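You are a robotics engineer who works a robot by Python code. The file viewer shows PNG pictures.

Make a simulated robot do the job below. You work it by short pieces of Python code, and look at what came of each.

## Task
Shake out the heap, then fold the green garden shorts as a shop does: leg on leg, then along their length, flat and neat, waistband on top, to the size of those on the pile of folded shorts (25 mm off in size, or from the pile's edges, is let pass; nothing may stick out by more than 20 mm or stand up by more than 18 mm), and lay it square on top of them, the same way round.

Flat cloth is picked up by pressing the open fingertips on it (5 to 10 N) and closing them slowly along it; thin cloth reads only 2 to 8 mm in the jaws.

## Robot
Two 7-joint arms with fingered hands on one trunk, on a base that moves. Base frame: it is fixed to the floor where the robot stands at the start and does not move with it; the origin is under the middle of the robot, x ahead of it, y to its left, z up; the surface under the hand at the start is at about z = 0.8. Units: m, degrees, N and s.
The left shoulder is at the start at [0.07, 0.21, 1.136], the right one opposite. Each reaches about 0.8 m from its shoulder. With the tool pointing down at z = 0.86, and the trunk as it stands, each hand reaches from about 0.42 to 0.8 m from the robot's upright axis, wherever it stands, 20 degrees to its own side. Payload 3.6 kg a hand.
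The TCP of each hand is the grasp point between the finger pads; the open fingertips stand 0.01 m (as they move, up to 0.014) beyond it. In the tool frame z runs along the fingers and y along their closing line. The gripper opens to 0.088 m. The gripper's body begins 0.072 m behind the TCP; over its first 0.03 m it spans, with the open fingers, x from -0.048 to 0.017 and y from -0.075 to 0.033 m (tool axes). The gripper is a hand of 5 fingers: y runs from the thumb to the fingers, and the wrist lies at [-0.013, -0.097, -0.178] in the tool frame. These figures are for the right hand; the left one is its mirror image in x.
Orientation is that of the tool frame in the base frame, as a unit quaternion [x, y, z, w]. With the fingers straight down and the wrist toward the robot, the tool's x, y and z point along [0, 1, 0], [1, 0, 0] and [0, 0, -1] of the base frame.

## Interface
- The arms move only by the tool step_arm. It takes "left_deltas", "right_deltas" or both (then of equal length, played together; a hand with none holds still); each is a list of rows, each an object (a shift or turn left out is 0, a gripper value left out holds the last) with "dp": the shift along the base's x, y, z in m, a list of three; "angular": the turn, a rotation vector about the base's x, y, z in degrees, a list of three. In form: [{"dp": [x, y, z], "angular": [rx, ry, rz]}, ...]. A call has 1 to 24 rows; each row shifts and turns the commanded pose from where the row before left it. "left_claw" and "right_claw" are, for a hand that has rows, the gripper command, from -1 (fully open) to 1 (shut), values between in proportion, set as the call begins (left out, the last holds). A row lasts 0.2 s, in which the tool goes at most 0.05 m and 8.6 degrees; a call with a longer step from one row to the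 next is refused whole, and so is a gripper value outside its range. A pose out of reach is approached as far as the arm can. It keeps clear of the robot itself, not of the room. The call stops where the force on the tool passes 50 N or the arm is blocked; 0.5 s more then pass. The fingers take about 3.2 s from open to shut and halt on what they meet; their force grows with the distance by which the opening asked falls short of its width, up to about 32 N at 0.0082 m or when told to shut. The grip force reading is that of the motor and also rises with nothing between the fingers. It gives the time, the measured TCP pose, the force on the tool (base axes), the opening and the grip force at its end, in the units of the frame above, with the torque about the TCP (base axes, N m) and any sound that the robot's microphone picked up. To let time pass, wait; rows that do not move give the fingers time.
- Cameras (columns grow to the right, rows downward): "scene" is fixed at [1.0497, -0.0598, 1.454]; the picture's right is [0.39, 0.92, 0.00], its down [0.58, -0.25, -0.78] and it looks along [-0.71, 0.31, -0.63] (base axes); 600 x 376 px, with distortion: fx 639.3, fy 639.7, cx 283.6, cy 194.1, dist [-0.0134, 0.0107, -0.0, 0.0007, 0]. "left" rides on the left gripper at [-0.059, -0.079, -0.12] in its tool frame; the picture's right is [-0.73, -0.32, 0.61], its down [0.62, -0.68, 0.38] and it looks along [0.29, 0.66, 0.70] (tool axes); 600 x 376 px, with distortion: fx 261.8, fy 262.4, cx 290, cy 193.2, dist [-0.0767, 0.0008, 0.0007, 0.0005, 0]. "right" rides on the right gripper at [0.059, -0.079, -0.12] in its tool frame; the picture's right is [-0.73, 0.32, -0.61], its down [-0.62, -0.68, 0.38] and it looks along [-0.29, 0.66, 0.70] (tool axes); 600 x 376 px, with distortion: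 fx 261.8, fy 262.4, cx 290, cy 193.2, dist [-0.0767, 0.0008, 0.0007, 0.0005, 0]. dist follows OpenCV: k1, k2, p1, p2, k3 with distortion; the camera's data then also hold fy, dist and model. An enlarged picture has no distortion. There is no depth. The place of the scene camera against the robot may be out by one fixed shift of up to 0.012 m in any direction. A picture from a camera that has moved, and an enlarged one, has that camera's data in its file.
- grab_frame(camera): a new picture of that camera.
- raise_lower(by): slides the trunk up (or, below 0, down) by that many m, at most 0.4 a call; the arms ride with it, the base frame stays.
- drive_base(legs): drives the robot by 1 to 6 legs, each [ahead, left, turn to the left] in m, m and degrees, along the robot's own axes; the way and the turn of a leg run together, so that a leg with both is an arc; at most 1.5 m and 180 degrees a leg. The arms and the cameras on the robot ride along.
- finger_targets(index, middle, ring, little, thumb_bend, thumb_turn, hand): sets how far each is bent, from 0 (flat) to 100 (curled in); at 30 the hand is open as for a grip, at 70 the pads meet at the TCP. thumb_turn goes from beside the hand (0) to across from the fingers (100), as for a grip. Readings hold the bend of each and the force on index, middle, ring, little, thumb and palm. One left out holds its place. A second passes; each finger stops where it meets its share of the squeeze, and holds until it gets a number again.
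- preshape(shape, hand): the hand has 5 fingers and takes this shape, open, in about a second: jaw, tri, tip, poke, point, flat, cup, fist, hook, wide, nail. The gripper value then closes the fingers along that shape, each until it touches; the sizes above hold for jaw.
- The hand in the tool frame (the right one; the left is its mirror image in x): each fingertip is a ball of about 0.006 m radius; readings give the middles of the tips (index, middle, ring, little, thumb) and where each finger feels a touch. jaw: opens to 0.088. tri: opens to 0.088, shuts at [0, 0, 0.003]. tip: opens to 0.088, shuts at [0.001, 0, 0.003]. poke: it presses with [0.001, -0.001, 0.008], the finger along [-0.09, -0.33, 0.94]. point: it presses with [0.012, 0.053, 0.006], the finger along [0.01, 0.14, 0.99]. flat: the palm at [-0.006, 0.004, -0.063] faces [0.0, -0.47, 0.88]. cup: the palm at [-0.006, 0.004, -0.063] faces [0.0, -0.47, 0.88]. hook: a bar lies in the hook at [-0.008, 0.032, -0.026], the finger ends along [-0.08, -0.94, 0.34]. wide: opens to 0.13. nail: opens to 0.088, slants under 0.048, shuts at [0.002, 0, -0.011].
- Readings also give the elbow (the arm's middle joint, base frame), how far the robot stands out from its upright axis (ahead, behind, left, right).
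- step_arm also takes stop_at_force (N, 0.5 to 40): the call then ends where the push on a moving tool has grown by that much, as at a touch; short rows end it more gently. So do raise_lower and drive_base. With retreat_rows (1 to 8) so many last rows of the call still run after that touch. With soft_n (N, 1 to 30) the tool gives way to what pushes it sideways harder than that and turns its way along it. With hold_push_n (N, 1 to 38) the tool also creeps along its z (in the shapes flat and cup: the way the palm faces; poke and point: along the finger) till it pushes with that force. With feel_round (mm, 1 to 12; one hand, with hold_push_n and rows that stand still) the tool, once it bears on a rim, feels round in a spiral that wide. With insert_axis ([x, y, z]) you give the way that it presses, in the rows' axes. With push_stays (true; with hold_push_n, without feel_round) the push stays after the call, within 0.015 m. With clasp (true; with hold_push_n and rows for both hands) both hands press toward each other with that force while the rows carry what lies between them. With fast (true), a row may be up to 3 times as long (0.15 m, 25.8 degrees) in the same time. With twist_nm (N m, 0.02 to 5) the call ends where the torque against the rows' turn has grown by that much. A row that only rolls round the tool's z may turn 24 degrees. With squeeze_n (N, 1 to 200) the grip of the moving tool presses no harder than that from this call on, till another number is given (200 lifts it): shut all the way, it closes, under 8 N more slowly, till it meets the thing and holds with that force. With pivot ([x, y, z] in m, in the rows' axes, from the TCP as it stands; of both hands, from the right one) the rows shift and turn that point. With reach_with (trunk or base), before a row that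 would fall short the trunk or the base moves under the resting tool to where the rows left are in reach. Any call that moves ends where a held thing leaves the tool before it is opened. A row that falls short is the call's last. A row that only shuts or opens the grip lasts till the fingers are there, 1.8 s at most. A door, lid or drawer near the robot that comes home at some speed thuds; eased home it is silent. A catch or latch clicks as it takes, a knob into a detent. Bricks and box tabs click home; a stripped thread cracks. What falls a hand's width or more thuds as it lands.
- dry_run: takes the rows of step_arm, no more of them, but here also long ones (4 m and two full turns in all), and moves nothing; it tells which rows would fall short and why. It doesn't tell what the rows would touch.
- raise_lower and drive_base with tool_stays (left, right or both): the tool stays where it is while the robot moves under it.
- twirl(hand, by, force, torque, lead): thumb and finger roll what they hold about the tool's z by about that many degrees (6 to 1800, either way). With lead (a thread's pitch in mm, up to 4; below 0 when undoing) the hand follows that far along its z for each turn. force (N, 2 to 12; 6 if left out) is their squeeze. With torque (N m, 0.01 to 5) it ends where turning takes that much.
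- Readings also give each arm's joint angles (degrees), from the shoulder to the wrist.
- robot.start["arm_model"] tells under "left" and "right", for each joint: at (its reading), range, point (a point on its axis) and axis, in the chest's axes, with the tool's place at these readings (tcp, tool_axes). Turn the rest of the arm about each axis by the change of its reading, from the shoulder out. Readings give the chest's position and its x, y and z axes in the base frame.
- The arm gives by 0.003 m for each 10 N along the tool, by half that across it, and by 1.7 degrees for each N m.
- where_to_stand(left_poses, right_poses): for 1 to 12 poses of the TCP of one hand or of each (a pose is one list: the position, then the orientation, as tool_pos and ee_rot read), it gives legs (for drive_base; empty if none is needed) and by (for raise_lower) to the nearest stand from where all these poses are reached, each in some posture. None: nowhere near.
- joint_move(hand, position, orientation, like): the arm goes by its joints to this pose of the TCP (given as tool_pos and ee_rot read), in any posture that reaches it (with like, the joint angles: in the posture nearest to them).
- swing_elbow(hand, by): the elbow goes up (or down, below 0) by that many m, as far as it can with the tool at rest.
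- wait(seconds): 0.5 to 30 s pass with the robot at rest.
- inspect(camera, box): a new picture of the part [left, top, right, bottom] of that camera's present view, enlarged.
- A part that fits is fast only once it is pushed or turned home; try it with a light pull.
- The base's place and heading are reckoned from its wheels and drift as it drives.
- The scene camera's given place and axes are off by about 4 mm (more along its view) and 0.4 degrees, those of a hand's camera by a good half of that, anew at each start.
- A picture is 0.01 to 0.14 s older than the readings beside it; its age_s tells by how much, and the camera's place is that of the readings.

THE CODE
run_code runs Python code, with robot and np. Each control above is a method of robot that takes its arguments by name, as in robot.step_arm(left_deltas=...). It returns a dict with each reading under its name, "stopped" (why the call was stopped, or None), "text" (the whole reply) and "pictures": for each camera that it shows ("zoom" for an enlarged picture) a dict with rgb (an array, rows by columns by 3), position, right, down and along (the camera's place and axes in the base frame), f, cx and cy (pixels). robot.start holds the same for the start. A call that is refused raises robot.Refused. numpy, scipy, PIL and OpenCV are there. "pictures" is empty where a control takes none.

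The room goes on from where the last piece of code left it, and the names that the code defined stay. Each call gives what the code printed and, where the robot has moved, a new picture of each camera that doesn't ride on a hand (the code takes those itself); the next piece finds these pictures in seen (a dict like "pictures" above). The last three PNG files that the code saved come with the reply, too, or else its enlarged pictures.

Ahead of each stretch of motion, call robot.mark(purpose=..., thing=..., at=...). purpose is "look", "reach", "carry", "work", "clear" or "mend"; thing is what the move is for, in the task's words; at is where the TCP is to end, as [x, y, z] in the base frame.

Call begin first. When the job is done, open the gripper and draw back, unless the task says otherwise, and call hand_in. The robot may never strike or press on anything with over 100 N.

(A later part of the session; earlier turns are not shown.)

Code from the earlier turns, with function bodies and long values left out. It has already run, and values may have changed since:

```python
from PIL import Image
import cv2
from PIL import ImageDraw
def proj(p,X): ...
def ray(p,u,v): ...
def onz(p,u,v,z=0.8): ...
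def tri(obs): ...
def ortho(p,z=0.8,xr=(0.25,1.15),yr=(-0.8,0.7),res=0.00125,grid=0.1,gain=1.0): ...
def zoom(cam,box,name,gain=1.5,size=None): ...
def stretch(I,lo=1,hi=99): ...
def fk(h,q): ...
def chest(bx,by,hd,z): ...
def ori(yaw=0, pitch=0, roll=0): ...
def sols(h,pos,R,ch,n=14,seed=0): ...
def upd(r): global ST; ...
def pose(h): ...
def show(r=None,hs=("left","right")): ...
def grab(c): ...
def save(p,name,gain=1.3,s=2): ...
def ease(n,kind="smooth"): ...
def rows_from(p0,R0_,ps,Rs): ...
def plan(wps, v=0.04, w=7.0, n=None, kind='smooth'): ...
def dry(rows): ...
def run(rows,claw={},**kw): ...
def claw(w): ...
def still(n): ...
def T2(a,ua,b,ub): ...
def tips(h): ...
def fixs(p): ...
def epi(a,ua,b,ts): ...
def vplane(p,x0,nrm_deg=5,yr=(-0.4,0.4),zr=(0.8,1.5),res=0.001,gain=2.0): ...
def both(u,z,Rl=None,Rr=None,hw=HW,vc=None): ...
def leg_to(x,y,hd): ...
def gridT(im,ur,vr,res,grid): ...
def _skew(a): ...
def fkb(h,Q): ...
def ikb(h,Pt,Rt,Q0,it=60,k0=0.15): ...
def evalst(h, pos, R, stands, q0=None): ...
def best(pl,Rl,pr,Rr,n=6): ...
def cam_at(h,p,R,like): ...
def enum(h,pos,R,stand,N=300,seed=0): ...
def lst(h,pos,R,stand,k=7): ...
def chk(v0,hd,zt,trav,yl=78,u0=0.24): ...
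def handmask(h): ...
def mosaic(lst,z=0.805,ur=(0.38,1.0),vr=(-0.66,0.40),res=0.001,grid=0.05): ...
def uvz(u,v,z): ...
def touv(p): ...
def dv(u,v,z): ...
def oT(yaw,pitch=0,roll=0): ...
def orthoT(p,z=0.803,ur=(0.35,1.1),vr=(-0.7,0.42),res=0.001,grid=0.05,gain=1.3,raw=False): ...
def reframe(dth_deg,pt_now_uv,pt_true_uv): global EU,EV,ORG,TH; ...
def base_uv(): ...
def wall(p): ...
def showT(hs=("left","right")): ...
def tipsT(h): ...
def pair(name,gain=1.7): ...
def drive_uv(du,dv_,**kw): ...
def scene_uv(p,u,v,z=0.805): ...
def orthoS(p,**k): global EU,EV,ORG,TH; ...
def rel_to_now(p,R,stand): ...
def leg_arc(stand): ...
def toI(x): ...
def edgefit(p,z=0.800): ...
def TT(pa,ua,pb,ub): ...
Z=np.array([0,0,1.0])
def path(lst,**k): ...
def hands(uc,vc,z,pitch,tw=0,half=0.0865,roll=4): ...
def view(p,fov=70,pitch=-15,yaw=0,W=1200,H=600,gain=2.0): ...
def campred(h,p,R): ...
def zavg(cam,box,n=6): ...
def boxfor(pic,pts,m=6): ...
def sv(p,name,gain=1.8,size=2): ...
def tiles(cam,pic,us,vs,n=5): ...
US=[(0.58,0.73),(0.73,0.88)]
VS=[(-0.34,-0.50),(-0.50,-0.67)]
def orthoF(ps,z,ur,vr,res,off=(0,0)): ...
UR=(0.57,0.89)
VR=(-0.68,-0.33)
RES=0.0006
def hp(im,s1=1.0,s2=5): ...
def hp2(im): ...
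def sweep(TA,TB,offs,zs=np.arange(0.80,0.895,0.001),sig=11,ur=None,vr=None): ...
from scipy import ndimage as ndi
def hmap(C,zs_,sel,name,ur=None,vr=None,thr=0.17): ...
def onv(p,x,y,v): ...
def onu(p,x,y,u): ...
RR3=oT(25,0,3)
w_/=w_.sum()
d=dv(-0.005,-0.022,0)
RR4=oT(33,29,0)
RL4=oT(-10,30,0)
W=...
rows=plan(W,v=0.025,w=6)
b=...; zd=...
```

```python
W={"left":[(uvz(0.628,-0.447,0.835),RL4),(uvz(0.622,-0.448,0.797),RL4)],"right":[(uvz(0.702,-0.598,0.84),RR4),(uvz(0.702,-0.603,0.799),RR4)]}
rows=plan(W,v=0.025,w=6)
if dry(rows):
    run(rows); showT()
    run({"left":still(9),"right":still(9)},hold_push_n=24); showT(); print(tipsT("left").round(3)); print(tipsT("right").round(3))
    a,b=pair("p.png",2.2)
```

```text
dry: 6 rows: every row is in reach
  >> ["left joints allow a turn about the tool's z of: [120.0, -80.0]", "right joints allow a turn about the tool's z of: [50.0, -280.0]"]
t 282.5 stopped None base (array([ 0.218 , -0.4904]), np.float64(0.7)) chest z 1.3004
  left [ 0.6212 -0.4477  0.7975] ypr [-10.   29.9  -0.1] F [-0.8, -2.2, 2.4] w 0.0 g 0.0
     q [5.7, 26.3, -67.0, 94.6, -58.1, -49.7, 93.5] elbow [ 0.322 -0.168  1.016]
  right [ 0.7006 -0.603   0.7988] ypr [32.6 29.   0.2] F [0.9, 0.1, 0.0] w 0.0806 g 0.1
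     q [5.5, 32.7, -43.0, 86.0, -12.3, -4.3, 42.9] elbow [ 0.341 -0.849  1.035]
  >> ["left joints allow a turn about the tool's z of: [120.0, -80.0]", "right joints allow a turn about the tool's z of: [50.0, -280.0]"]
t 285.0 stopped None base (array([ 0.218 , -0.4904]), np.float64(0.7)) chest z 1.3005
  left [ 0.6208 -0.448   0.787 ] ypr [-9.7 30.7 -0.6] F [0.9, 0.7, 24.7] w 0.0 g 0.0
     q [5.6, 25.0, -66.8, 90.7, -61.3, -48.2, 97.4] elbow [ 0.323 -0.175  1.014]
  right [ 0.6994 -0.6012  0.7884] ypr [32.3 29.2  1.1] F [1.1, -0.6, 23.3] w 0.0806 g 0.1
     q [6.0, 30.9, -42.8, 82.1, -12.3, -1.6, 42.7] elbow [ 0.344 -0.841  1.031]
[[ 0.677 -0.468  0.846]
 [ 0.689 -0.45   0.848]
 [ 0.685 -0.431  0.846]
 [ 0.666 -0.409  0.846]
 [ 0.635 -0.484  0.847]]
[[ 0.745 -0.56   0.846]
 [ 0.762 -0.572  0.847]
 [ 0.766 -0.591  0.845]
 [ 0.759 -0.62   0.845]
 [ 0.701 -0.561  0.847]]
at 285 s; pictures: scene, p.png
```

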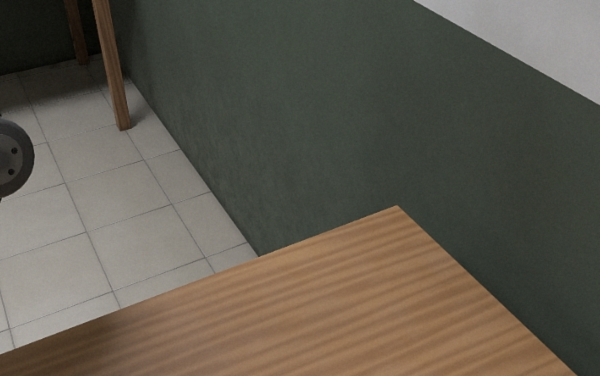

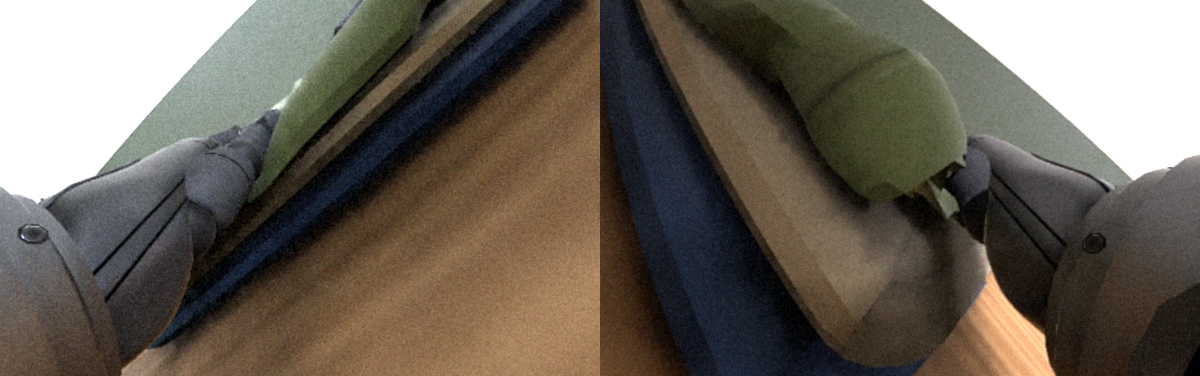

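```python
RL5=oT(-6,30,0); RR5=oT(8,30,0)
robot.mark(purpose="work",thing="green garden shorts, pat the corners of the fold flat",at=[float(x) for x in uvz(0.626,-0.594,0.788)])
W={"left":[(uvz(0.621,-0.445,0.822),RL4),(uvz(0.622,-0.39,0.835),RL5),(uvz(0.622,-0.376,0.82),RL5),(uvz(0.622,-0.372,0.797),RL5)],
   "right":[(uvz(0.695,-0.601,0.824),RR4),(uvz(0.64,-0.592,0.835),oT(14,30,0)),(uvz(0.627,-0.590,0.82),RR5),(uvz(0.625,-0.594,0.797),RR5)]}
rows=plan(W,v=0.025,w=7)
if dry(rows):
    run(rows); showT()
    run({"left":still(11),"right":still(11)},hold_push_n=28); showT()
    a,b=pair("p.png",2.2)
```

```text
dry: 8 rows: every row is in reach
  >> ["left joints allow a turn about the tool's z of: [120.0, -100.0]", "right joints allow a turn about the tool's z of: [0.0, -120.0]"]
t 287.4 stopped None base (array([ 0.218 , -0.4904]), np.float64(0.7)) chest z 1.3007
  left [ 0.6227 -0.3714  0.7906] ypr [-6.5 29.4  0.3] F [-0.8, -2.7, 9.4] w 0.0 g 0.0
     q [2.5, 34.6, -62.1, 96.7, -58.7, -47.0, 99.0] elbow [ 0.307 -0.127  1.034]
  right [ 0.6259 -0.5946  0.7901] ypr [ 8.3 30.  -1. ] F [1.7, 0.6, 5.6] w 0.0806 g 0.0
     q [-23.9, -1.0, -11.3, 96.2, -43.5, -7.7, 38.6] elbow [ 0.193 -0.691  1.009]
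  >> ["left joints allow a turn about the tool's z of: [120.0, -100.0]", "right joints allow a turn about the tool's z of: [0.0, -120.0]"]
t 290.4 stopped None base (array([ 0.218 , -0.4904]), np.float64(0.7)) chest z 1.3007
  left [ 0.6224 -0.3718  0.7872] ypr [-5.6 29.9 -1. ] F [1.2, -0.7, 28.2] w 0.0806 g 0.2
     q [2.5, 33.8, -61.7, 95.0, -60.2, -46.0, 101.3] elbow [ 0.307 -0.13   1.032]
  right [ 0.6252 -0.5915  0.788 ] ypr [ 7.6 30.8  0.4] F [0.3, 2.0, 28.5] w 0.0806 g 0.0
     q [-23.5, -2.3, -10.1, 94.5, -43.7, -5.3, 38.9] elbow [ 0.196 -0.686  1.008]
at 291 s; pictures: scene, p.png
```

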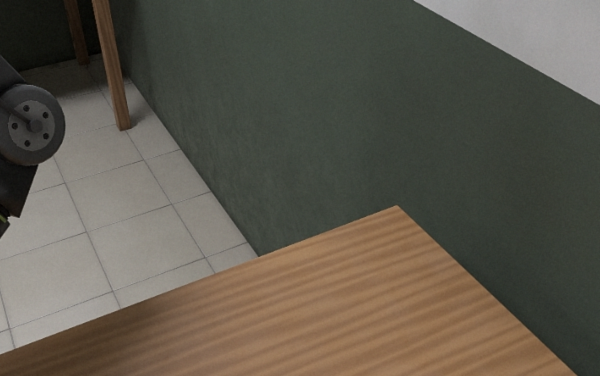

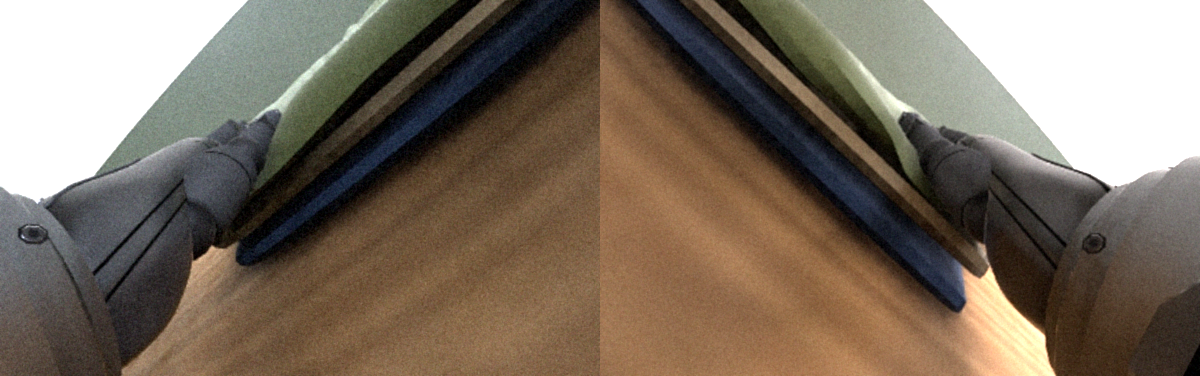

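```python
robot.mark(purpose="clear",thing="green garden shorts on the pile",at=[float(x) for x in uvz(0.635,-0.64,1.035)])
W={"left":[(uvz(0.620,-0.372,0.815),RL5),(uvz(0.60,-0.368,0.832),RL5)],"right":[(uvz(0.623,-0.592,0.815),RR5),(uvz(0.603,-0.598,0.832),RR5)]}
run(plan(W,v=0.02)); showT()
a,b=pair("p.png",2.0)
zc=zavg("left",[220,0,600,330],3); zd=zavg("right",[0,0,380,330],3)
def vgrid(p,fov,pitch,yaw,H,us=(0.615,),gain=2.2,zs=(0.828,0.85,0.86,0.87)):
    W_=1200; im=view(p,fov,pitch,yaw,W_,H,gain); I=Image.fromarray(im); D=ImageDraw.Draw(I,"RGBA")
    f=W_/2/np.tan(np.radians(fov/2)); fw=dv(np.cos(np.radians(yaw))*np.cos(np.radians(pitch)),np.sin(np.radians(yaw))*np.cos(np.radians(pitch)),np.sin(np.radians(pitch)))
    rt=np.cross(fw,[0,0,1.]); rt/=np.linalg.norm(rt); dn=np.cross(fw,rt)
    def pj(X): d=X-np.array(p["position"]); return (W_/2+f*d@rt/(d@fw),H/2+f*d@dn/(d@fw))
    return I,D,pj
out=[]
for p,yaw in ((zc,-12),(zd,12)):
    I,D,pj=vgrid(p,90,-13,yaw,450)
    for z,c in ((0.85,(0,255,255,150)),(0.86,(255,255,0,150)),(0.87,(255,0,0,150))):
        D.line([pj(uvz(*q,z)) for q in ((0.85,-0.37),(0.615,-0.362),(0.612,-0.605),(0.70,-0.595),(0.81,-0.555),(0.855,-0.55),(0.85,-0.37))],fill=c)
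    out.append(np.array(I))
Image.fromarray(np.vstack(out)).save("m.png"); print(touv(zc["position"]),touv(zd["position"]))
```

```text
>> ["left joints allow a turn about the tool's z of: [120.0, -90.0]", "right joints allow a turn about the tool's z of: [10.0, -120.0]"]
t 293.2 stopped None base (array([ 0.218 , -0.4904]), np.float64(0.7)) chest z 1.3005
  left [ 0.6008 -0.3676  0.8211] ypr [-6.9 29.3  1.6] F [-0.2, -2.0, 1.0] w 0.0806 g 0.1
     q [-1.0, 38.4, -61.3, 106.8, -56.3, -51.5, 92.9] elbow [ 0.291 -0.11   1.044]
  right [ 0.605  -0.6013  0.8183] ypr [ 9.  29.3 -1.4] F [0.9, -0.4, -1.3] w 0.0 g 0.1
     q [-28.1, 5.6, -15.9, 106.0, -42.9, -14.9, 42.1] elbow [ 0.172 -0.725  1.018]
[ 0.4674 -0.4135  0.8862] [ 0.4687 -0.5599  0.8833]
at 293 s; pictures: scene, p.png, m.png
```

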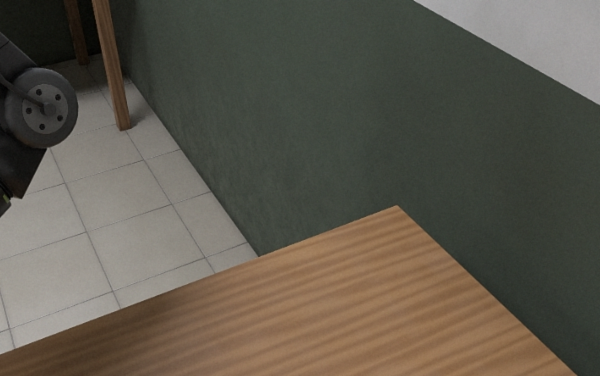

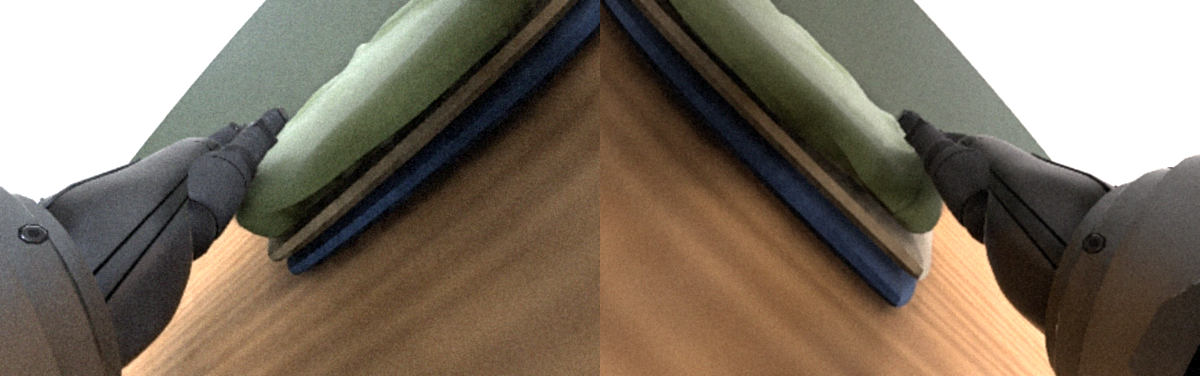

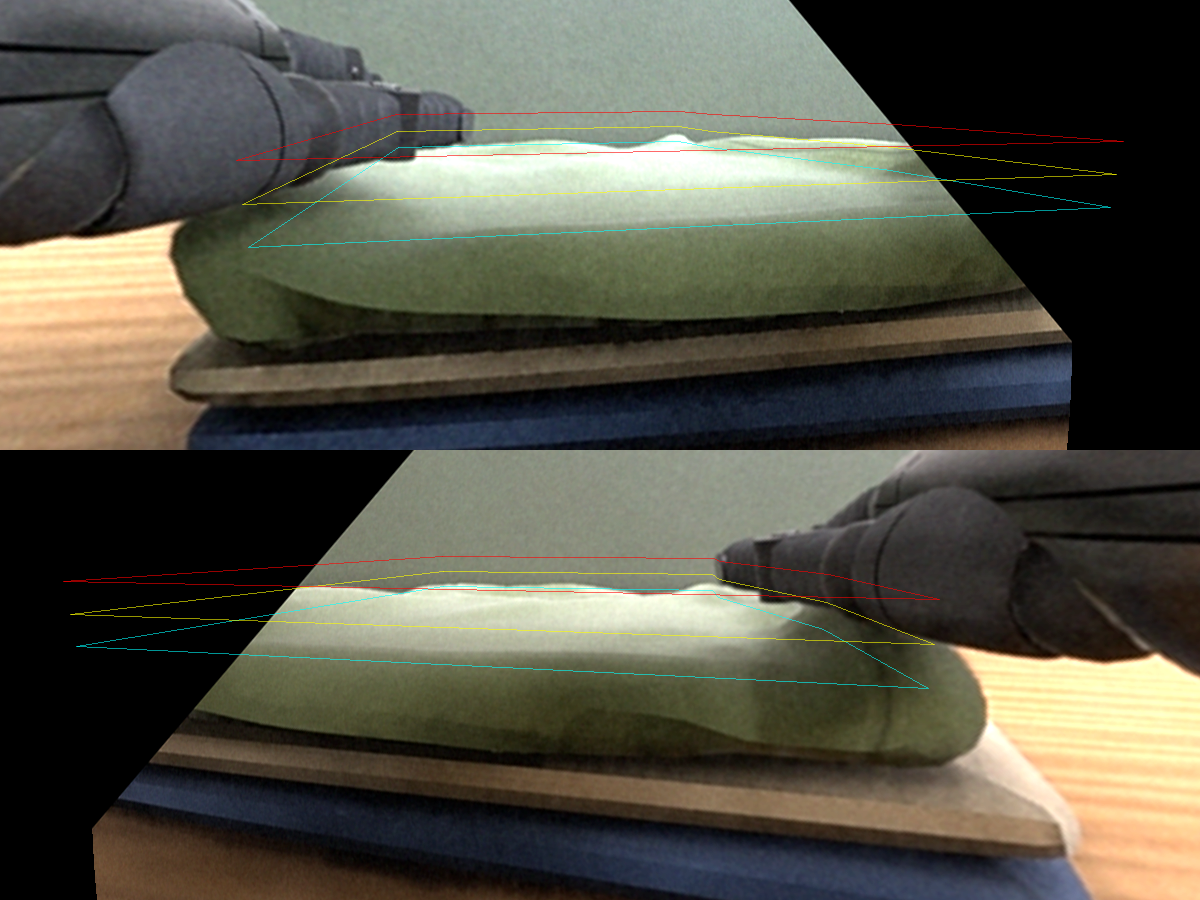

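```python
H=hands(0.635,-0.49,1.035,2,12,0.15,6)
W={"left":[(uvz(0.60,-0.362,0.88),oT(-8,26,0)),H["left"]],"right":[(uvz(0.603,-0.607,0.88),oT(9,26,0)),H["right"]]}
rows=plan(W)
if dry(rows):
    run(rows); showT()
    a,b=pair("p.png",1.7)
    TA=tiles("left",a,US,VS,6); TB=tiles("right",b,US,VS,6)
    A=orthoF(TA,0.85,UR,VR,RES); B=orthoF(TB,0.85,UR,VR,RES)
    Image.fromarray(np.hstack([np.array(gridT(np.clip(x*1.9,0,255).astype(np.uint8),UR,VR,RES,0.05)) for x in (A,B)])).save("m.png")
    zc=zavg("left",[280,30,600,376],3); sv(zc,"zc.png",1.8); zd=zavg("right",[0,30,320,376],3); sv(zd,"zd.png",1.8)
```

```text
dry: 8 rows: every row is in reach
  >> ["left joints allow a turn about the tool's z of: [220.0, -10.0]", "right joints allow a turn about the tool's z of: [0.0, -230.0]"]
t 296.4 stopped None base (array([ 0.218 , -0.4904]), np.float64(0.7)) chest z 1.2998
  left [ 0.6387 -0.3404  1.0348] ypr [-13.2   3.2  -5.6] F [-0.3, -0.2, 0.2] w 0.0806 g 0.1
     q [32.8, 56.1, -48.8, 137.3, 34.1, -74.5, 54.9] elbow [ 0.399 -0.036  1.151]
  right [ 0.6317 -0.6402  1.0349] ypr [10.5  3.1  5.4] F [-0.1, -0.1, 0.1] w 0.0 g 0.0
     q [22.5, 53.2, -38.7, 140.6, 30.1, -80.8, 54.4] elbow [ 0.393 -0.934  1.125]
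at 296 s; pictures: scene, m.png, zc.png, zd.png
```

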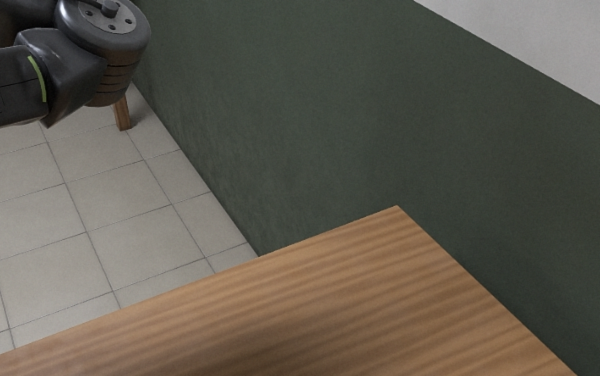

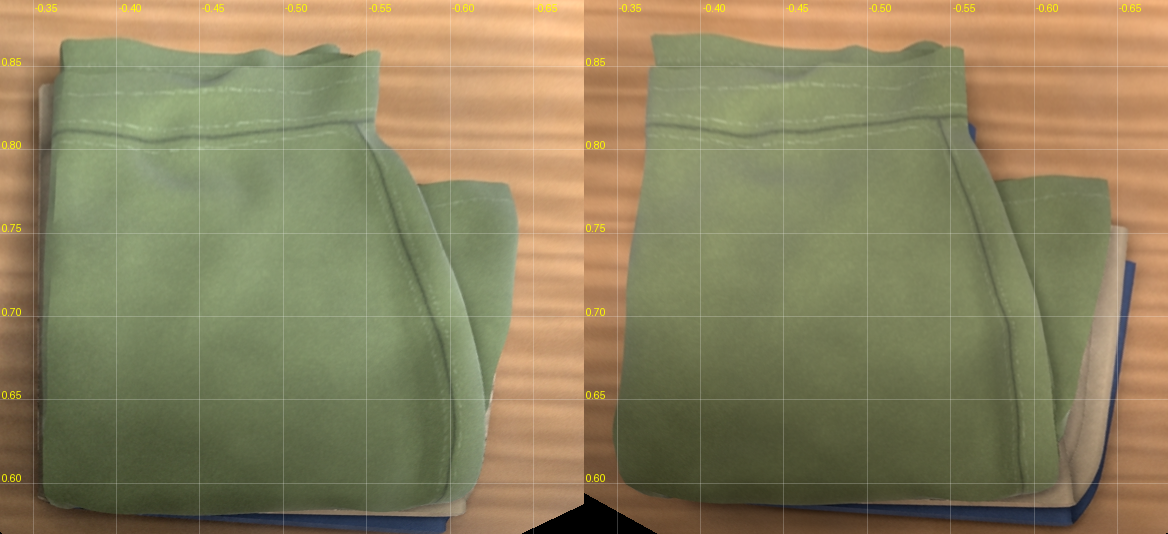

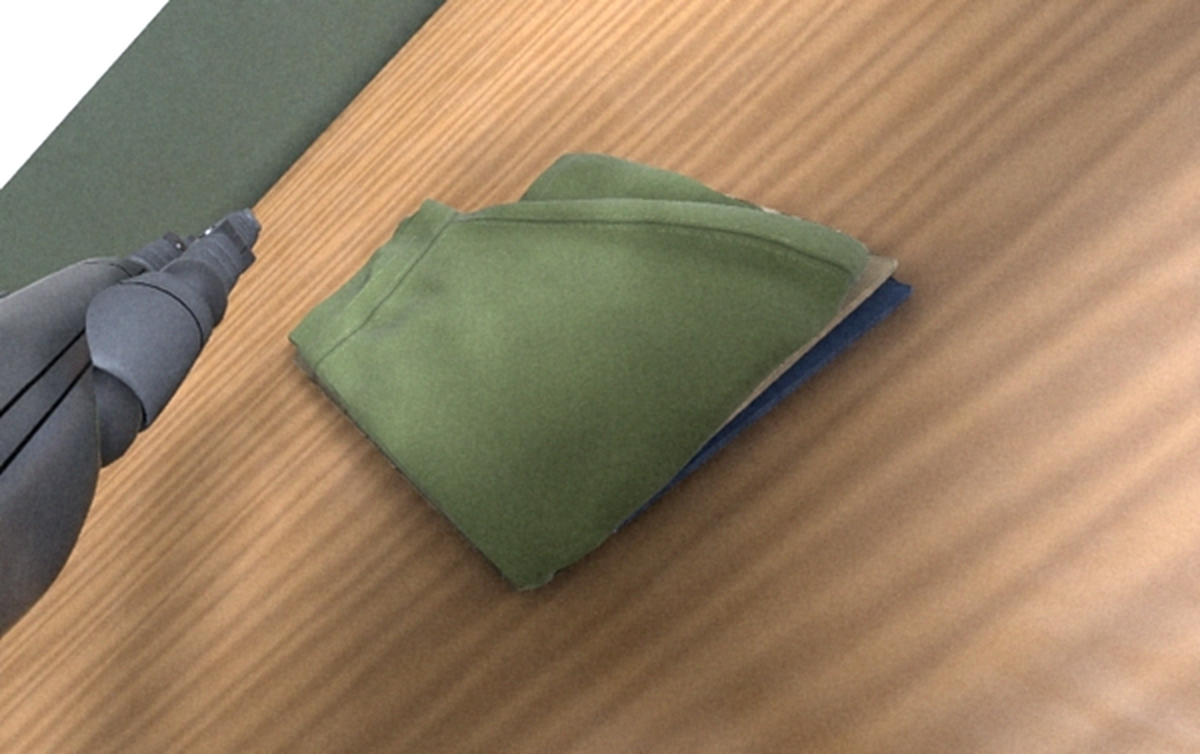

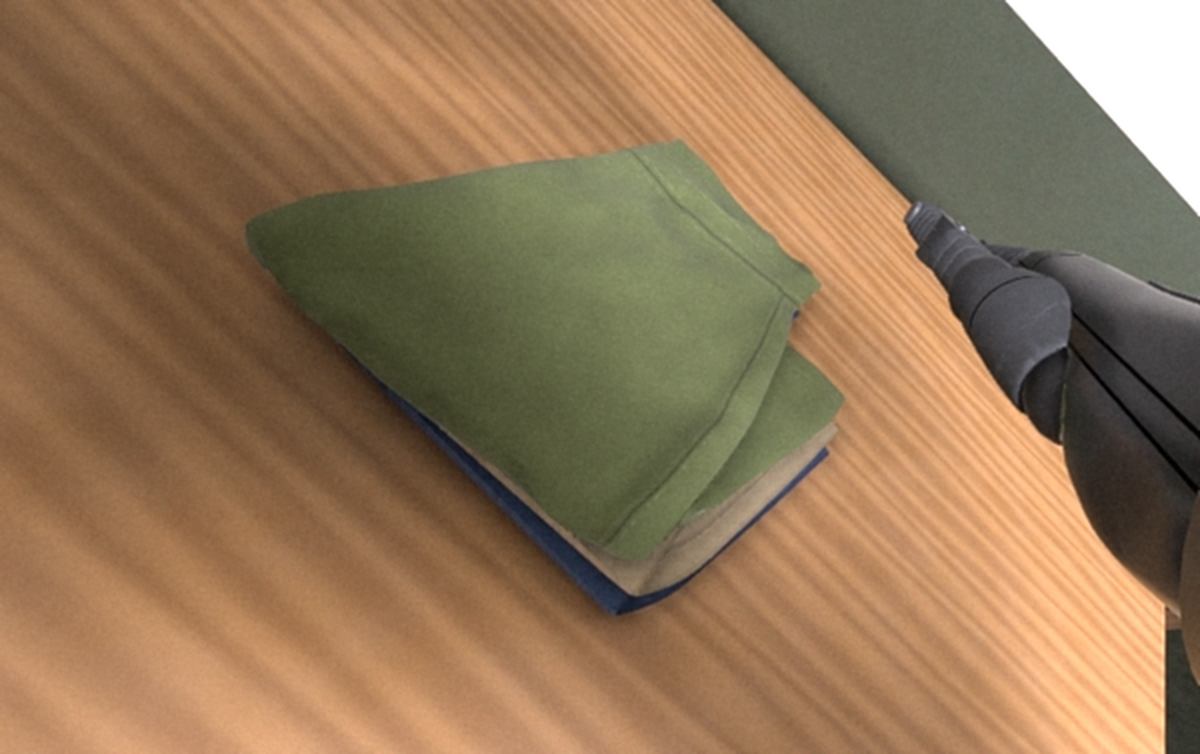

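```python
def seamprof(TA,TB,name=None):
    A=orthoF(TA,0.85,UR,VR,RES); B=orthoF(TB,0.85,UR,VR,RES)
    cA=touv(TA[0]["position"]); cB=touv(TB[0]["position"]); o=[]
    def dark(im,row,c0,c1):
        g=np.log(im[row-3:row+4].mean(2)); g=(cv2.GaussianBlur(g,(0,1),1.2)if False else ndi.gaussian_filter1d(g,1.2,axis=1)-ndi.gaussian_filter1d(g,5,axis=1)).mean(0)
        i=c0+np.argmin(g[c0:c1]); return i+0.5*(g[i-1]-g[i+1])/(g[i-1]-2*g[i]+g[i+1])
    xa,xb=None,None
    for u in np.arange(0.80,0.595,-0.01):
        row=int((UR[1]-u)/RES)
        if xa is None: xa=dark(A,row,355,385); xb=dark(B,row-7,350,378)
        else: xa=dark(A,row,int(xa)-7,int(xa)+14); xb=dark(B,row-7,int(xb)-7,int(xb)+13)
        vA=VR[1]-xa*RES; vB=VR[1]-xb*RES; k=(cA[1]-cB[1])/((cA[1]-cB[1])+(vB-vA)); z=cA[2]-(cA[2]-0.85)*k
        o.append((round(u,2),round(cA[1]+(vA-cA[1])*k,3),round(z,4)))
    return o
print(seamprof(TA,TB))
C,zs_=sweep(TA,TB,list(range(5,11)),zs=np.arange(0.835,0.875,0.001),sig=9)
mx=C.max(0); print([round(float(mx[i,40:150,25:110].mean()),3) for i in range(6)])
Zm,conf=hmap(C,zs_,slice(1,5),"h.png")
```

```text
[(np.float64(0.8), np.float64(-0.548), np.float64(0.8555)), (np.float64(0.79), np.float64(-0.552), np.float64(0.8572)), (np.float64(0.78), np.float64(-0.556), np.float64(0.8568)), (np.float64(0.77), np.float64(-0.56), np.float64(0.856)), (np.float64(0.76), np.float64(-0.563), np.float64(0.8551)), (np.float64(0.75), np.float64(-0.566), np.float64(0.8551)), (np.float64(0.74), np.float64(-0.569), np.float64(0.8562)), (np.float64(0.73), np.float64(-0.572), np.float64(0.8574)), (np.float64(0.72), np.float64(-0.575), np.float64(0.8587)), (np.float64(0.71), np.float64(-0.578), np.float64(0.8597)), (np.float64(0.7), np.float64(-0.582), np.float64(0.8595)), (np.float64(0.69),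 np.float64(-0.585), np.float64(0.8602)), (np.float64(0.68), np.float64(-0.586), np.float64(0.8622)), (np.float64(0.67), np.float64(-0.587), np.float64(0.8636)), (np.float64(0.66), np.float64(-0.588), np.float64(0.8646)), (np.float64(0.65), np.float64(-0.59), np.float64(0.8651)), (np.float64(0.64), np.float64(-0.591), np.float64(0.8649)), (np.float64(0.63), np.float64(-0.591), np.float64(0.8641)), (np.float64(0.62), np.float64(-0.591), np.float64(0.8629)), (np.float64(0.61), np.float64(-0.591), np.float64(0.8605)), (np.float64(0.6), np.float64(-0.593), np.float64(0.8569))]
[0.276, 0.334, 0.39, 0.414, 0.389, 0.325]
at 296 s; pictures: h.png
```

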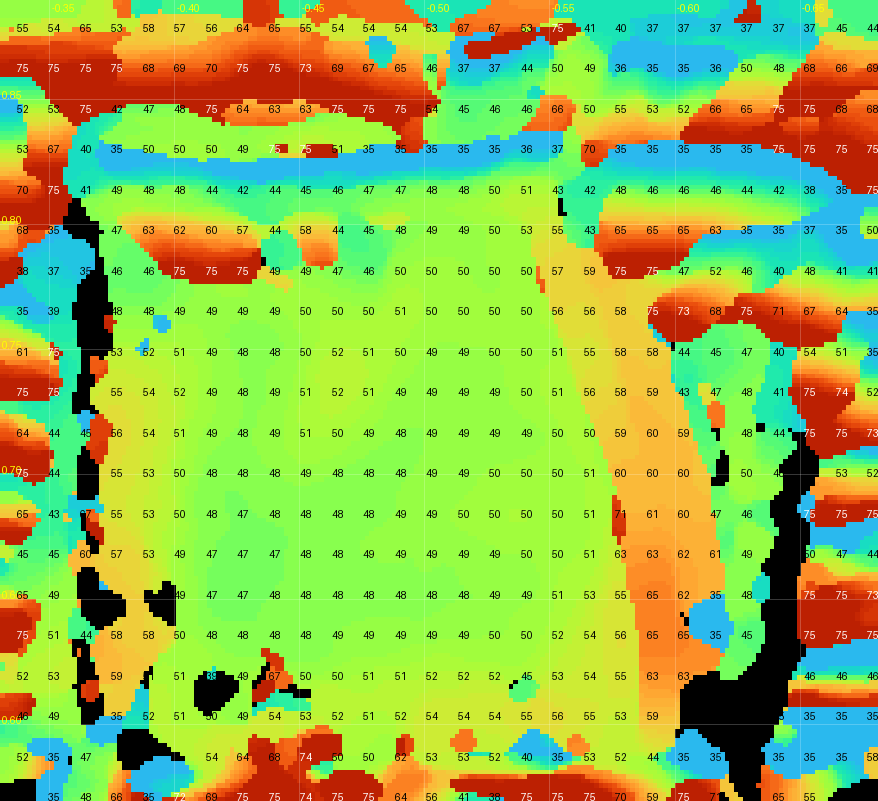

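```python
RR6=oT(8,30,6)
robot.mark(purpose="work",thing="green garden shorts, press the stacked side seams flat",at=[float(x) for x in uvz(0.662,-0.573,0.789)])
W={"right":[(uvz(0.655,-0.585,0.89),oT(9,25,6)),(uvz(0.662,-0.570,0.83),RR6),(uvz(0.662,-0.573,0.80),RR6)]}
rows=plan(W,v=0.035)
if dry(rows):
    run(rows); showT(["right"])
    run({"right":still(24)},hold_push_n=32); showT(["right"]); print(tipsT("right").round(3))
    a,b=pair("p.png",1.9)
    zc=zavg("left",boxfor(a,[(0.54,-0.53,0.85),(0.54,-0.66,0.85),(0.80,-0.66,0.83),(0.80,-0.54,0.86)]),2); sv(zc,"zc.png",2.0)
```

```text
dry: 9 rows: every row is in reach
  >> ["right joints allow a turn about the tool's z of: [70.0, -280.0]"]
t 298.8 stopped None base (array([ 0.218 , -0.4904]), np.float64(0.7)) chest z 1.3004
  right [ 0.6611 -0.5729  0.8003] ypr [ 8.2 29.6  5.8] F [0.8, 0.1, -0.3] w 0.0 g 0.0
     q [-3.5, 25.5, -44.8, 94.2, -56.0, -30.5, 88.3] elbow [ 0.297 -0.815  1.014]
  >> ["right joints allow a turn about the tool's z of: [70.0, -280.0]"]
t 304.3 stopped None base (array([ 0.218 , -0.4904]), np.float64(0.7)) chest z 1.3005
  right [ 0.6608 -0.5715  0.7881] ypr [ 7.9 29.5  7. ] F [3.1, -5.5, 31.7] w 0.0806 g 0.1
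     q [-3.7, 23.5, -43.4, 90.4, -59.5, -27.4, 91.7] elbow [ 0.296 -0.806  1.011]
[[ 0.719 -0.557  0.847]
 [ 0.731 -0.572  0.846]
 [ 0.727 -0.591  0.843]
 [ 0.711 -0.615  0.841]
 [ 0.677 -0.541  0.85 ]]
at 304 s; pictures: scene, p.png, zc.png
```

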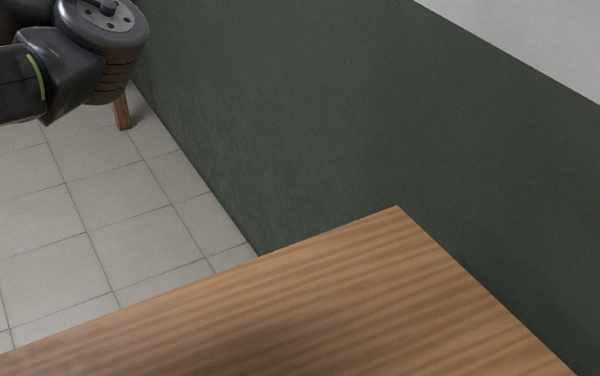

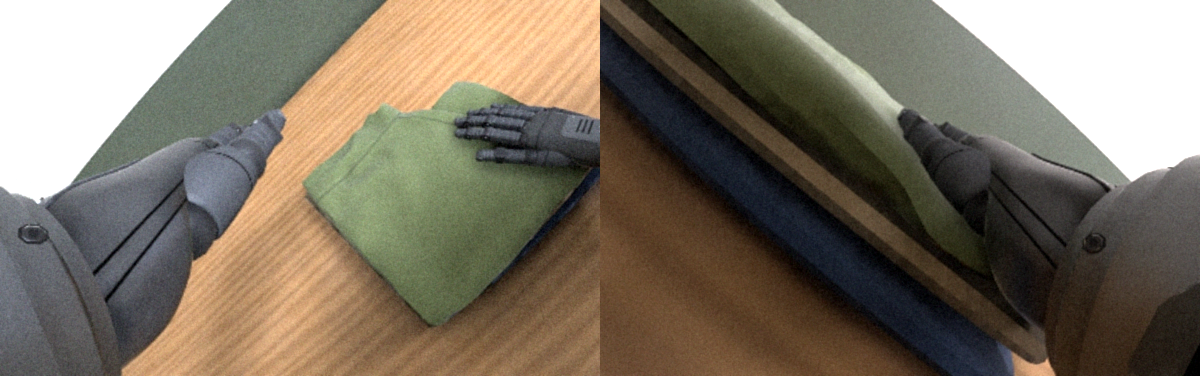

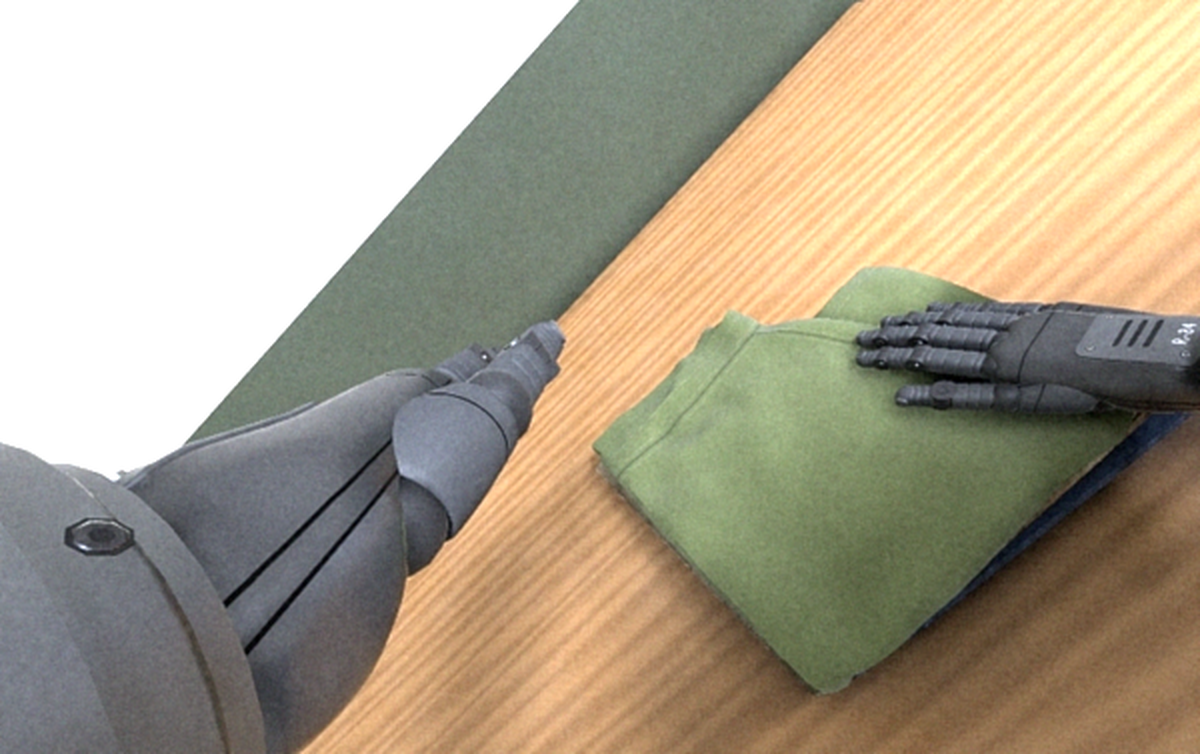

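```python
robot.mark(purpose="clear",thing="green garden shorts on the pile",at=[float(x) for x in H["right"][0]])
rows=plan({"right":[(uvz(0.658,-0.578,0.85),RR6),H["right"]]})
if dry(rows):
    run(rows); showT()
    a,b=pair("p.png",1.7)
    TA=tiles("left",a,US,VS,6); TB=tiles("right",b,US,VS,6)
    A=orthoF(TA,0.85,UR,VR,RES); B=orthoF(TB,0.85,UR,VR,RES)
    Image.fromarray(np.hstack([np.array(gridT(np.clip(x*1.9,0,255).astype(np.uint8),UR,VR,RES,0.05)) for x in (A,B)])).save("m.png")
    print([tuple(map(float,x)) for x in seamprof(TA,TB)])
    C,zs_=sweep(TA,TB,list(range(5,11)),zs=np.arange(0.835,0.875,0.001),sig=9)
    mx=C.max(0); print([round(float(mx[i,40:150,25:110].mean()),3) for i in range(6)])
    Zm,conf=hmap(C,zs_,slice(1,5),"h.png")
```

```text
dry: 8 rows: every row is in reach
  >> ["right joints allow a turn about the tool's z of: [0.0, -240.0]"]
t 306.5 stopped None base (array([ 0.218 , -0.4904]), np.float64(0.7)) chest z 1.3005
  left [ 0.6386 -0.3407  1.035 ] ypr [-13.2   3.2  -5.6] F [-0.5, -0.1, 0.5] w 0.0806 g 0.0
     q [32.7, 56.1, -48.8, 137.3, 34.0, -74.5, 54.9] elbow [ 0.399 -0.036  1.152]
  right [ 0.6312 -0.6394  1.0244] ypr [10.6  3.8  4.7] F [-0.1, -0.4, -0.1] w 0.0 g 0.1
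     q [23.0, 54.3, -42.4, 140.1, 27.0, -78.6, 56.1] elbow [ 0.392 -0.937  1.13 ]
[(0.8, -0.548, 0.8555), (0.79, -0.552, 0.8571), (0.78, -0.555, 0.8568), (0.77, -0.559, 0.8559), (0.76, -0.563, 0.8548), (0.75, -0.566, 0.8545), (0.74, -0.569, 0.8551), (0.73, -0.572, 0.8561), (0.72, -0.575, 0.8575), (0.71, -0.578, 0.8589), (0.7, -0.582, 0.8594), (0.69, -0.585, 0.86), (0.68, -0.586, 0.8622), (0.67, -0.587, 0.8638), (0.66, -0.588, 0.8645), (0.65, -0.589, 0.8646), (0.64, -0.59, 0.8642), (0.63, -0.591, 0.8634), (0.62, -0.591, 0.8622), (0.61, -0.591, 0.8598), (0.6, -0.593, 0.8565)]
[0.287, 0.343, 0.39, 0.401, 0.369, 0.306]
at 306 s; pictures: scene, p.png, m.png, h.png
```

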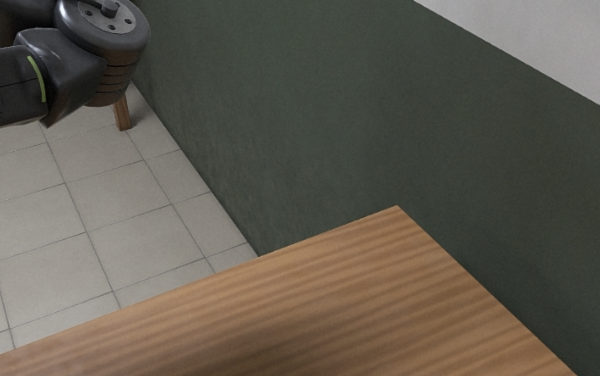

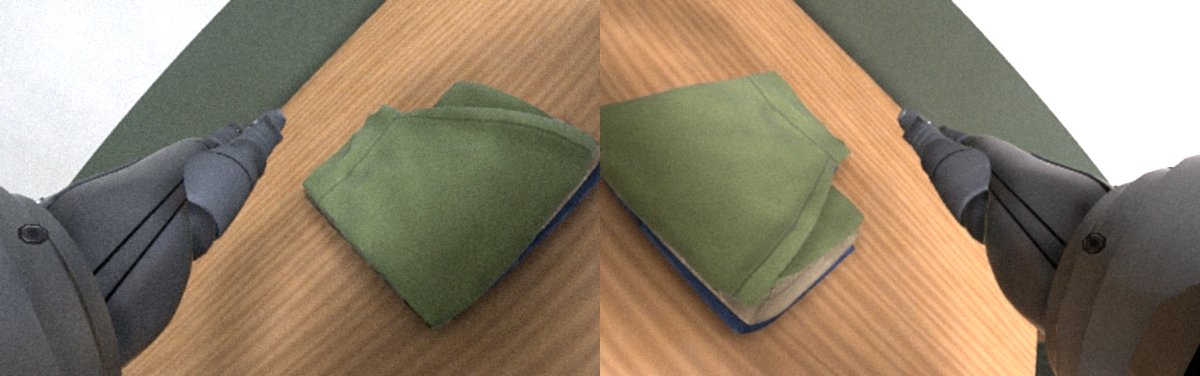

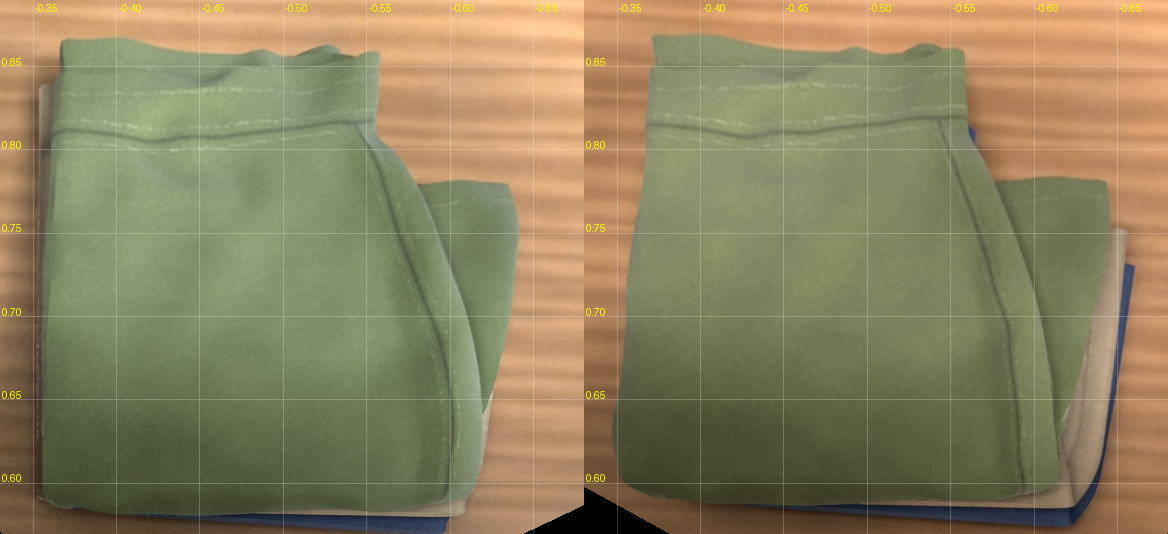

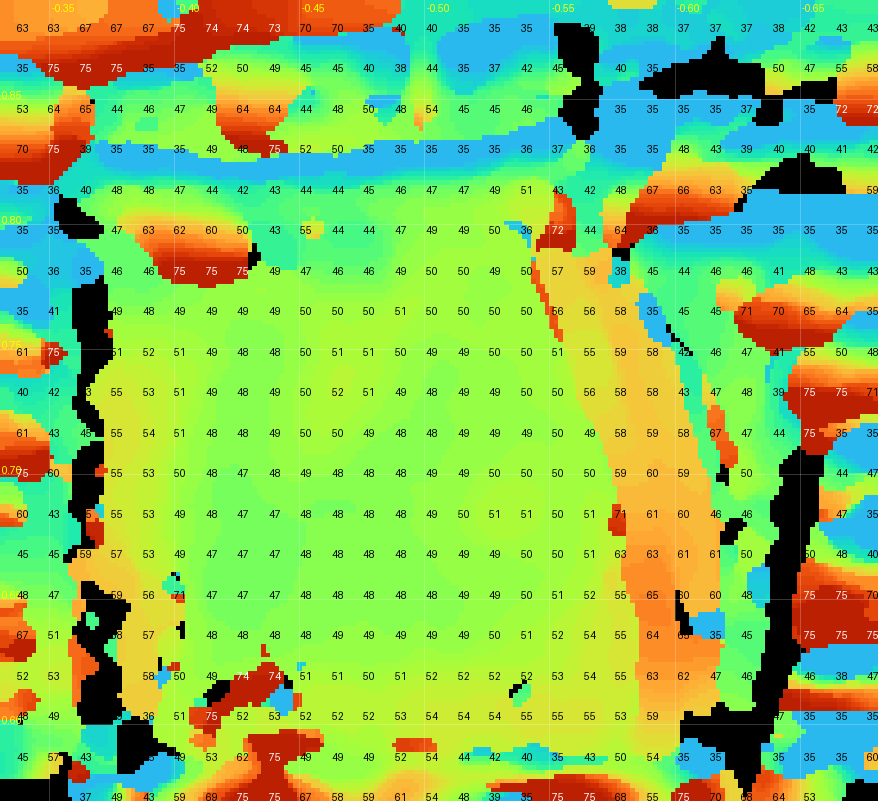

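```python
RR7=oT(8,29.5,3)
robot.mark(purpose="work",thing="green garden shorts, smooth the side seam outward and press it",at=[float(x) for x in uvz(0.652,-0.590,0.789)])
W={"right":[(uvz(0.648,-0.545,0.88),oT(9,25,3)),(uvz(0.652,-0.526,0.82),RR7),(uvz(0.652,-0.530,0.803),RR7)]}
rows=plan(W,v=0.035)
if dry(rows):
    run(rows); showT(["right"])
    run(plan({"right":[(uvz(0.652,-0.542,0.7995),RR7),(uvz(0.652,-0.575,0.798),RR7),(uvz(0.652,-0.590,0.795),RR7)]},v=0.008)); showT(["right"])
    a0=grab("left")
    run({"right":still(9)},hold_push_n=28); showT(["right"])
    robot.mark(purpose="clear",thing="green garden shorts on the pile",at=[float(x) for x in H["right"][0]])
    rows=plan({"right":[(uvz(0.650,-0.594,0.86),RR7),(H["right"][0]+0.01*Z,H["right"][1])]})
    if dry(rows): run(rows)
    showT()
    a,b=pair("p.png",1.7)
    TA=tiles("left",a,US,VS,6); TB=tiles("right",b,US,VS,6)
    A=orthoF(TA,0.85,UR,VR,RES); B=orthoF(TB,0.85,UR,VR,RES)
    Image.fromarray(np.hstack([np.array(gridT(np.clip(x*1.9,0,255).astype(np.uint8),UR,VR,RES,0.05)) for x in (A,B)])).save("m.png")
    print([tuple(map(float,x)) for x in seamprof(TA,TB)])
    C,zs_=sweep(TA,TB,list(range(5,11)),zs=np.arange(0.835,0.875,0.001),sig=9)
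    Zm,conf=hmap(C,zs_,slice(1,5),"h.png")
```

```text
dry: 9 rows: every row is in reach
  >> ["right joints allow a turn about the tool's z of: [80.0, -130.0]"]
t 309.4 stopped None base (array([ 0.218 , -0.4904]), np.float64(0.7)) chest z 1.3002
  right [ 0.6532 -0.53    0.8033] ypr [ 7.9 29.3  3.2] F [0.8, -0.2, -0.6] w 0.0 g 0.1
     q [5.0, 24.4, -60.0, 93.4, -54.5, -45.5, 91.1] elbow [ 0.334 -0.805  1.013]
  >> ["right joints allow a turn about the tool's z of: [100.0, -270.0]"]
t 311.9 stopped None base (array([ 0.218 , -0.4904]), np.float64(0.7)) chest z 1.3002
  right [ 0.6517 -0.5901  0.7955] ypr [ 8.1 29.6  2.7] F [0.5, 1.4, 0.6] w 0.0 g 0.1
     q [2.3, 32.2, -56.6, 95.1, -57.2, -40.7, 97.0] elbow [ 0.321 -0.844  1.029]
  >> ["right joints allow a turn about the tool's z of: [100.0, -270.0]"]
t 314.6 stopped None base (array([ 0.218 , -0.4904]), np.float64(0.7)) chest z 1.3003
  right [ 0.6516 -0.589   0.7881] ypr [ 7.4 29.4  3.9] F [2.0, -2.1, 27.7] w 0.0806 g 0.0
     q [2.3, 31.2, -56.1, 92.7, -58.5, -38.9, 99.3] elbow [ 0.321 -0.838  1.026]
dry: 9 rows: every row is in reach
  >> ["right joints allow a turn about the tool's z of: [0.0, -230.0]"]
t 317.1 stopped None base (array([ 0.218 , -0.4904]), np.float64(0.7)) chest z 1.2998
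  left [ 0.6388 -0.3406  1.0348] ypr [-13.1   3.2  -5.6] F [-0.7, 0.1, 0.2] w 0.0806 g 0.1
     q [32.8, 56.1, -48.8, 137.4, 34.0, -74.5, 54.9] elbow [ 0.399 -0.036  1.151]
  right [ 0.6317 -0.6409  1.0349] ypr [11.2  3.5  4.8] F [-0.4, 0.2, 0.4] w 0.0 g 0.1
     q [30.5, 58.1, -48.1, 140.7, 30.7, -77.2, 59.6] elbow [ 0.404 -0.948  1.154]
[(0.8, -0.549, 0.8554), (0.79, -0.553, 0.857), (0.78, -0.557, 0.8568), (0.77, -0.56, 0.8559), (0.76, -0.564, 0.855), (0.75, -0.568, 0.8548), (0.74, -0.571, 0.8552), (0.73, -0.575, 0.8555), (0.72, -0.578, 0.8565), (0.71, -0.581, 0.8581), (0.7, -0.584, 0.8586), (0.69, -0.587, 0.8591), (0.68, -0.588, 0.8612), (0.67, -0.59, 0.8629), (0.66, -0.591, 0.8642), (0.65, -0.592, 0.8645), (0.64, -0.593, 0.864), (0.63, -0.594, 0.863), (0.62, -0.594, 0.8618), (0.61, -0.595, 0.859), (0.6, -0.595, 0.8555)]
at 317 s; pictures: scene, p.png, m.png, h.png
```

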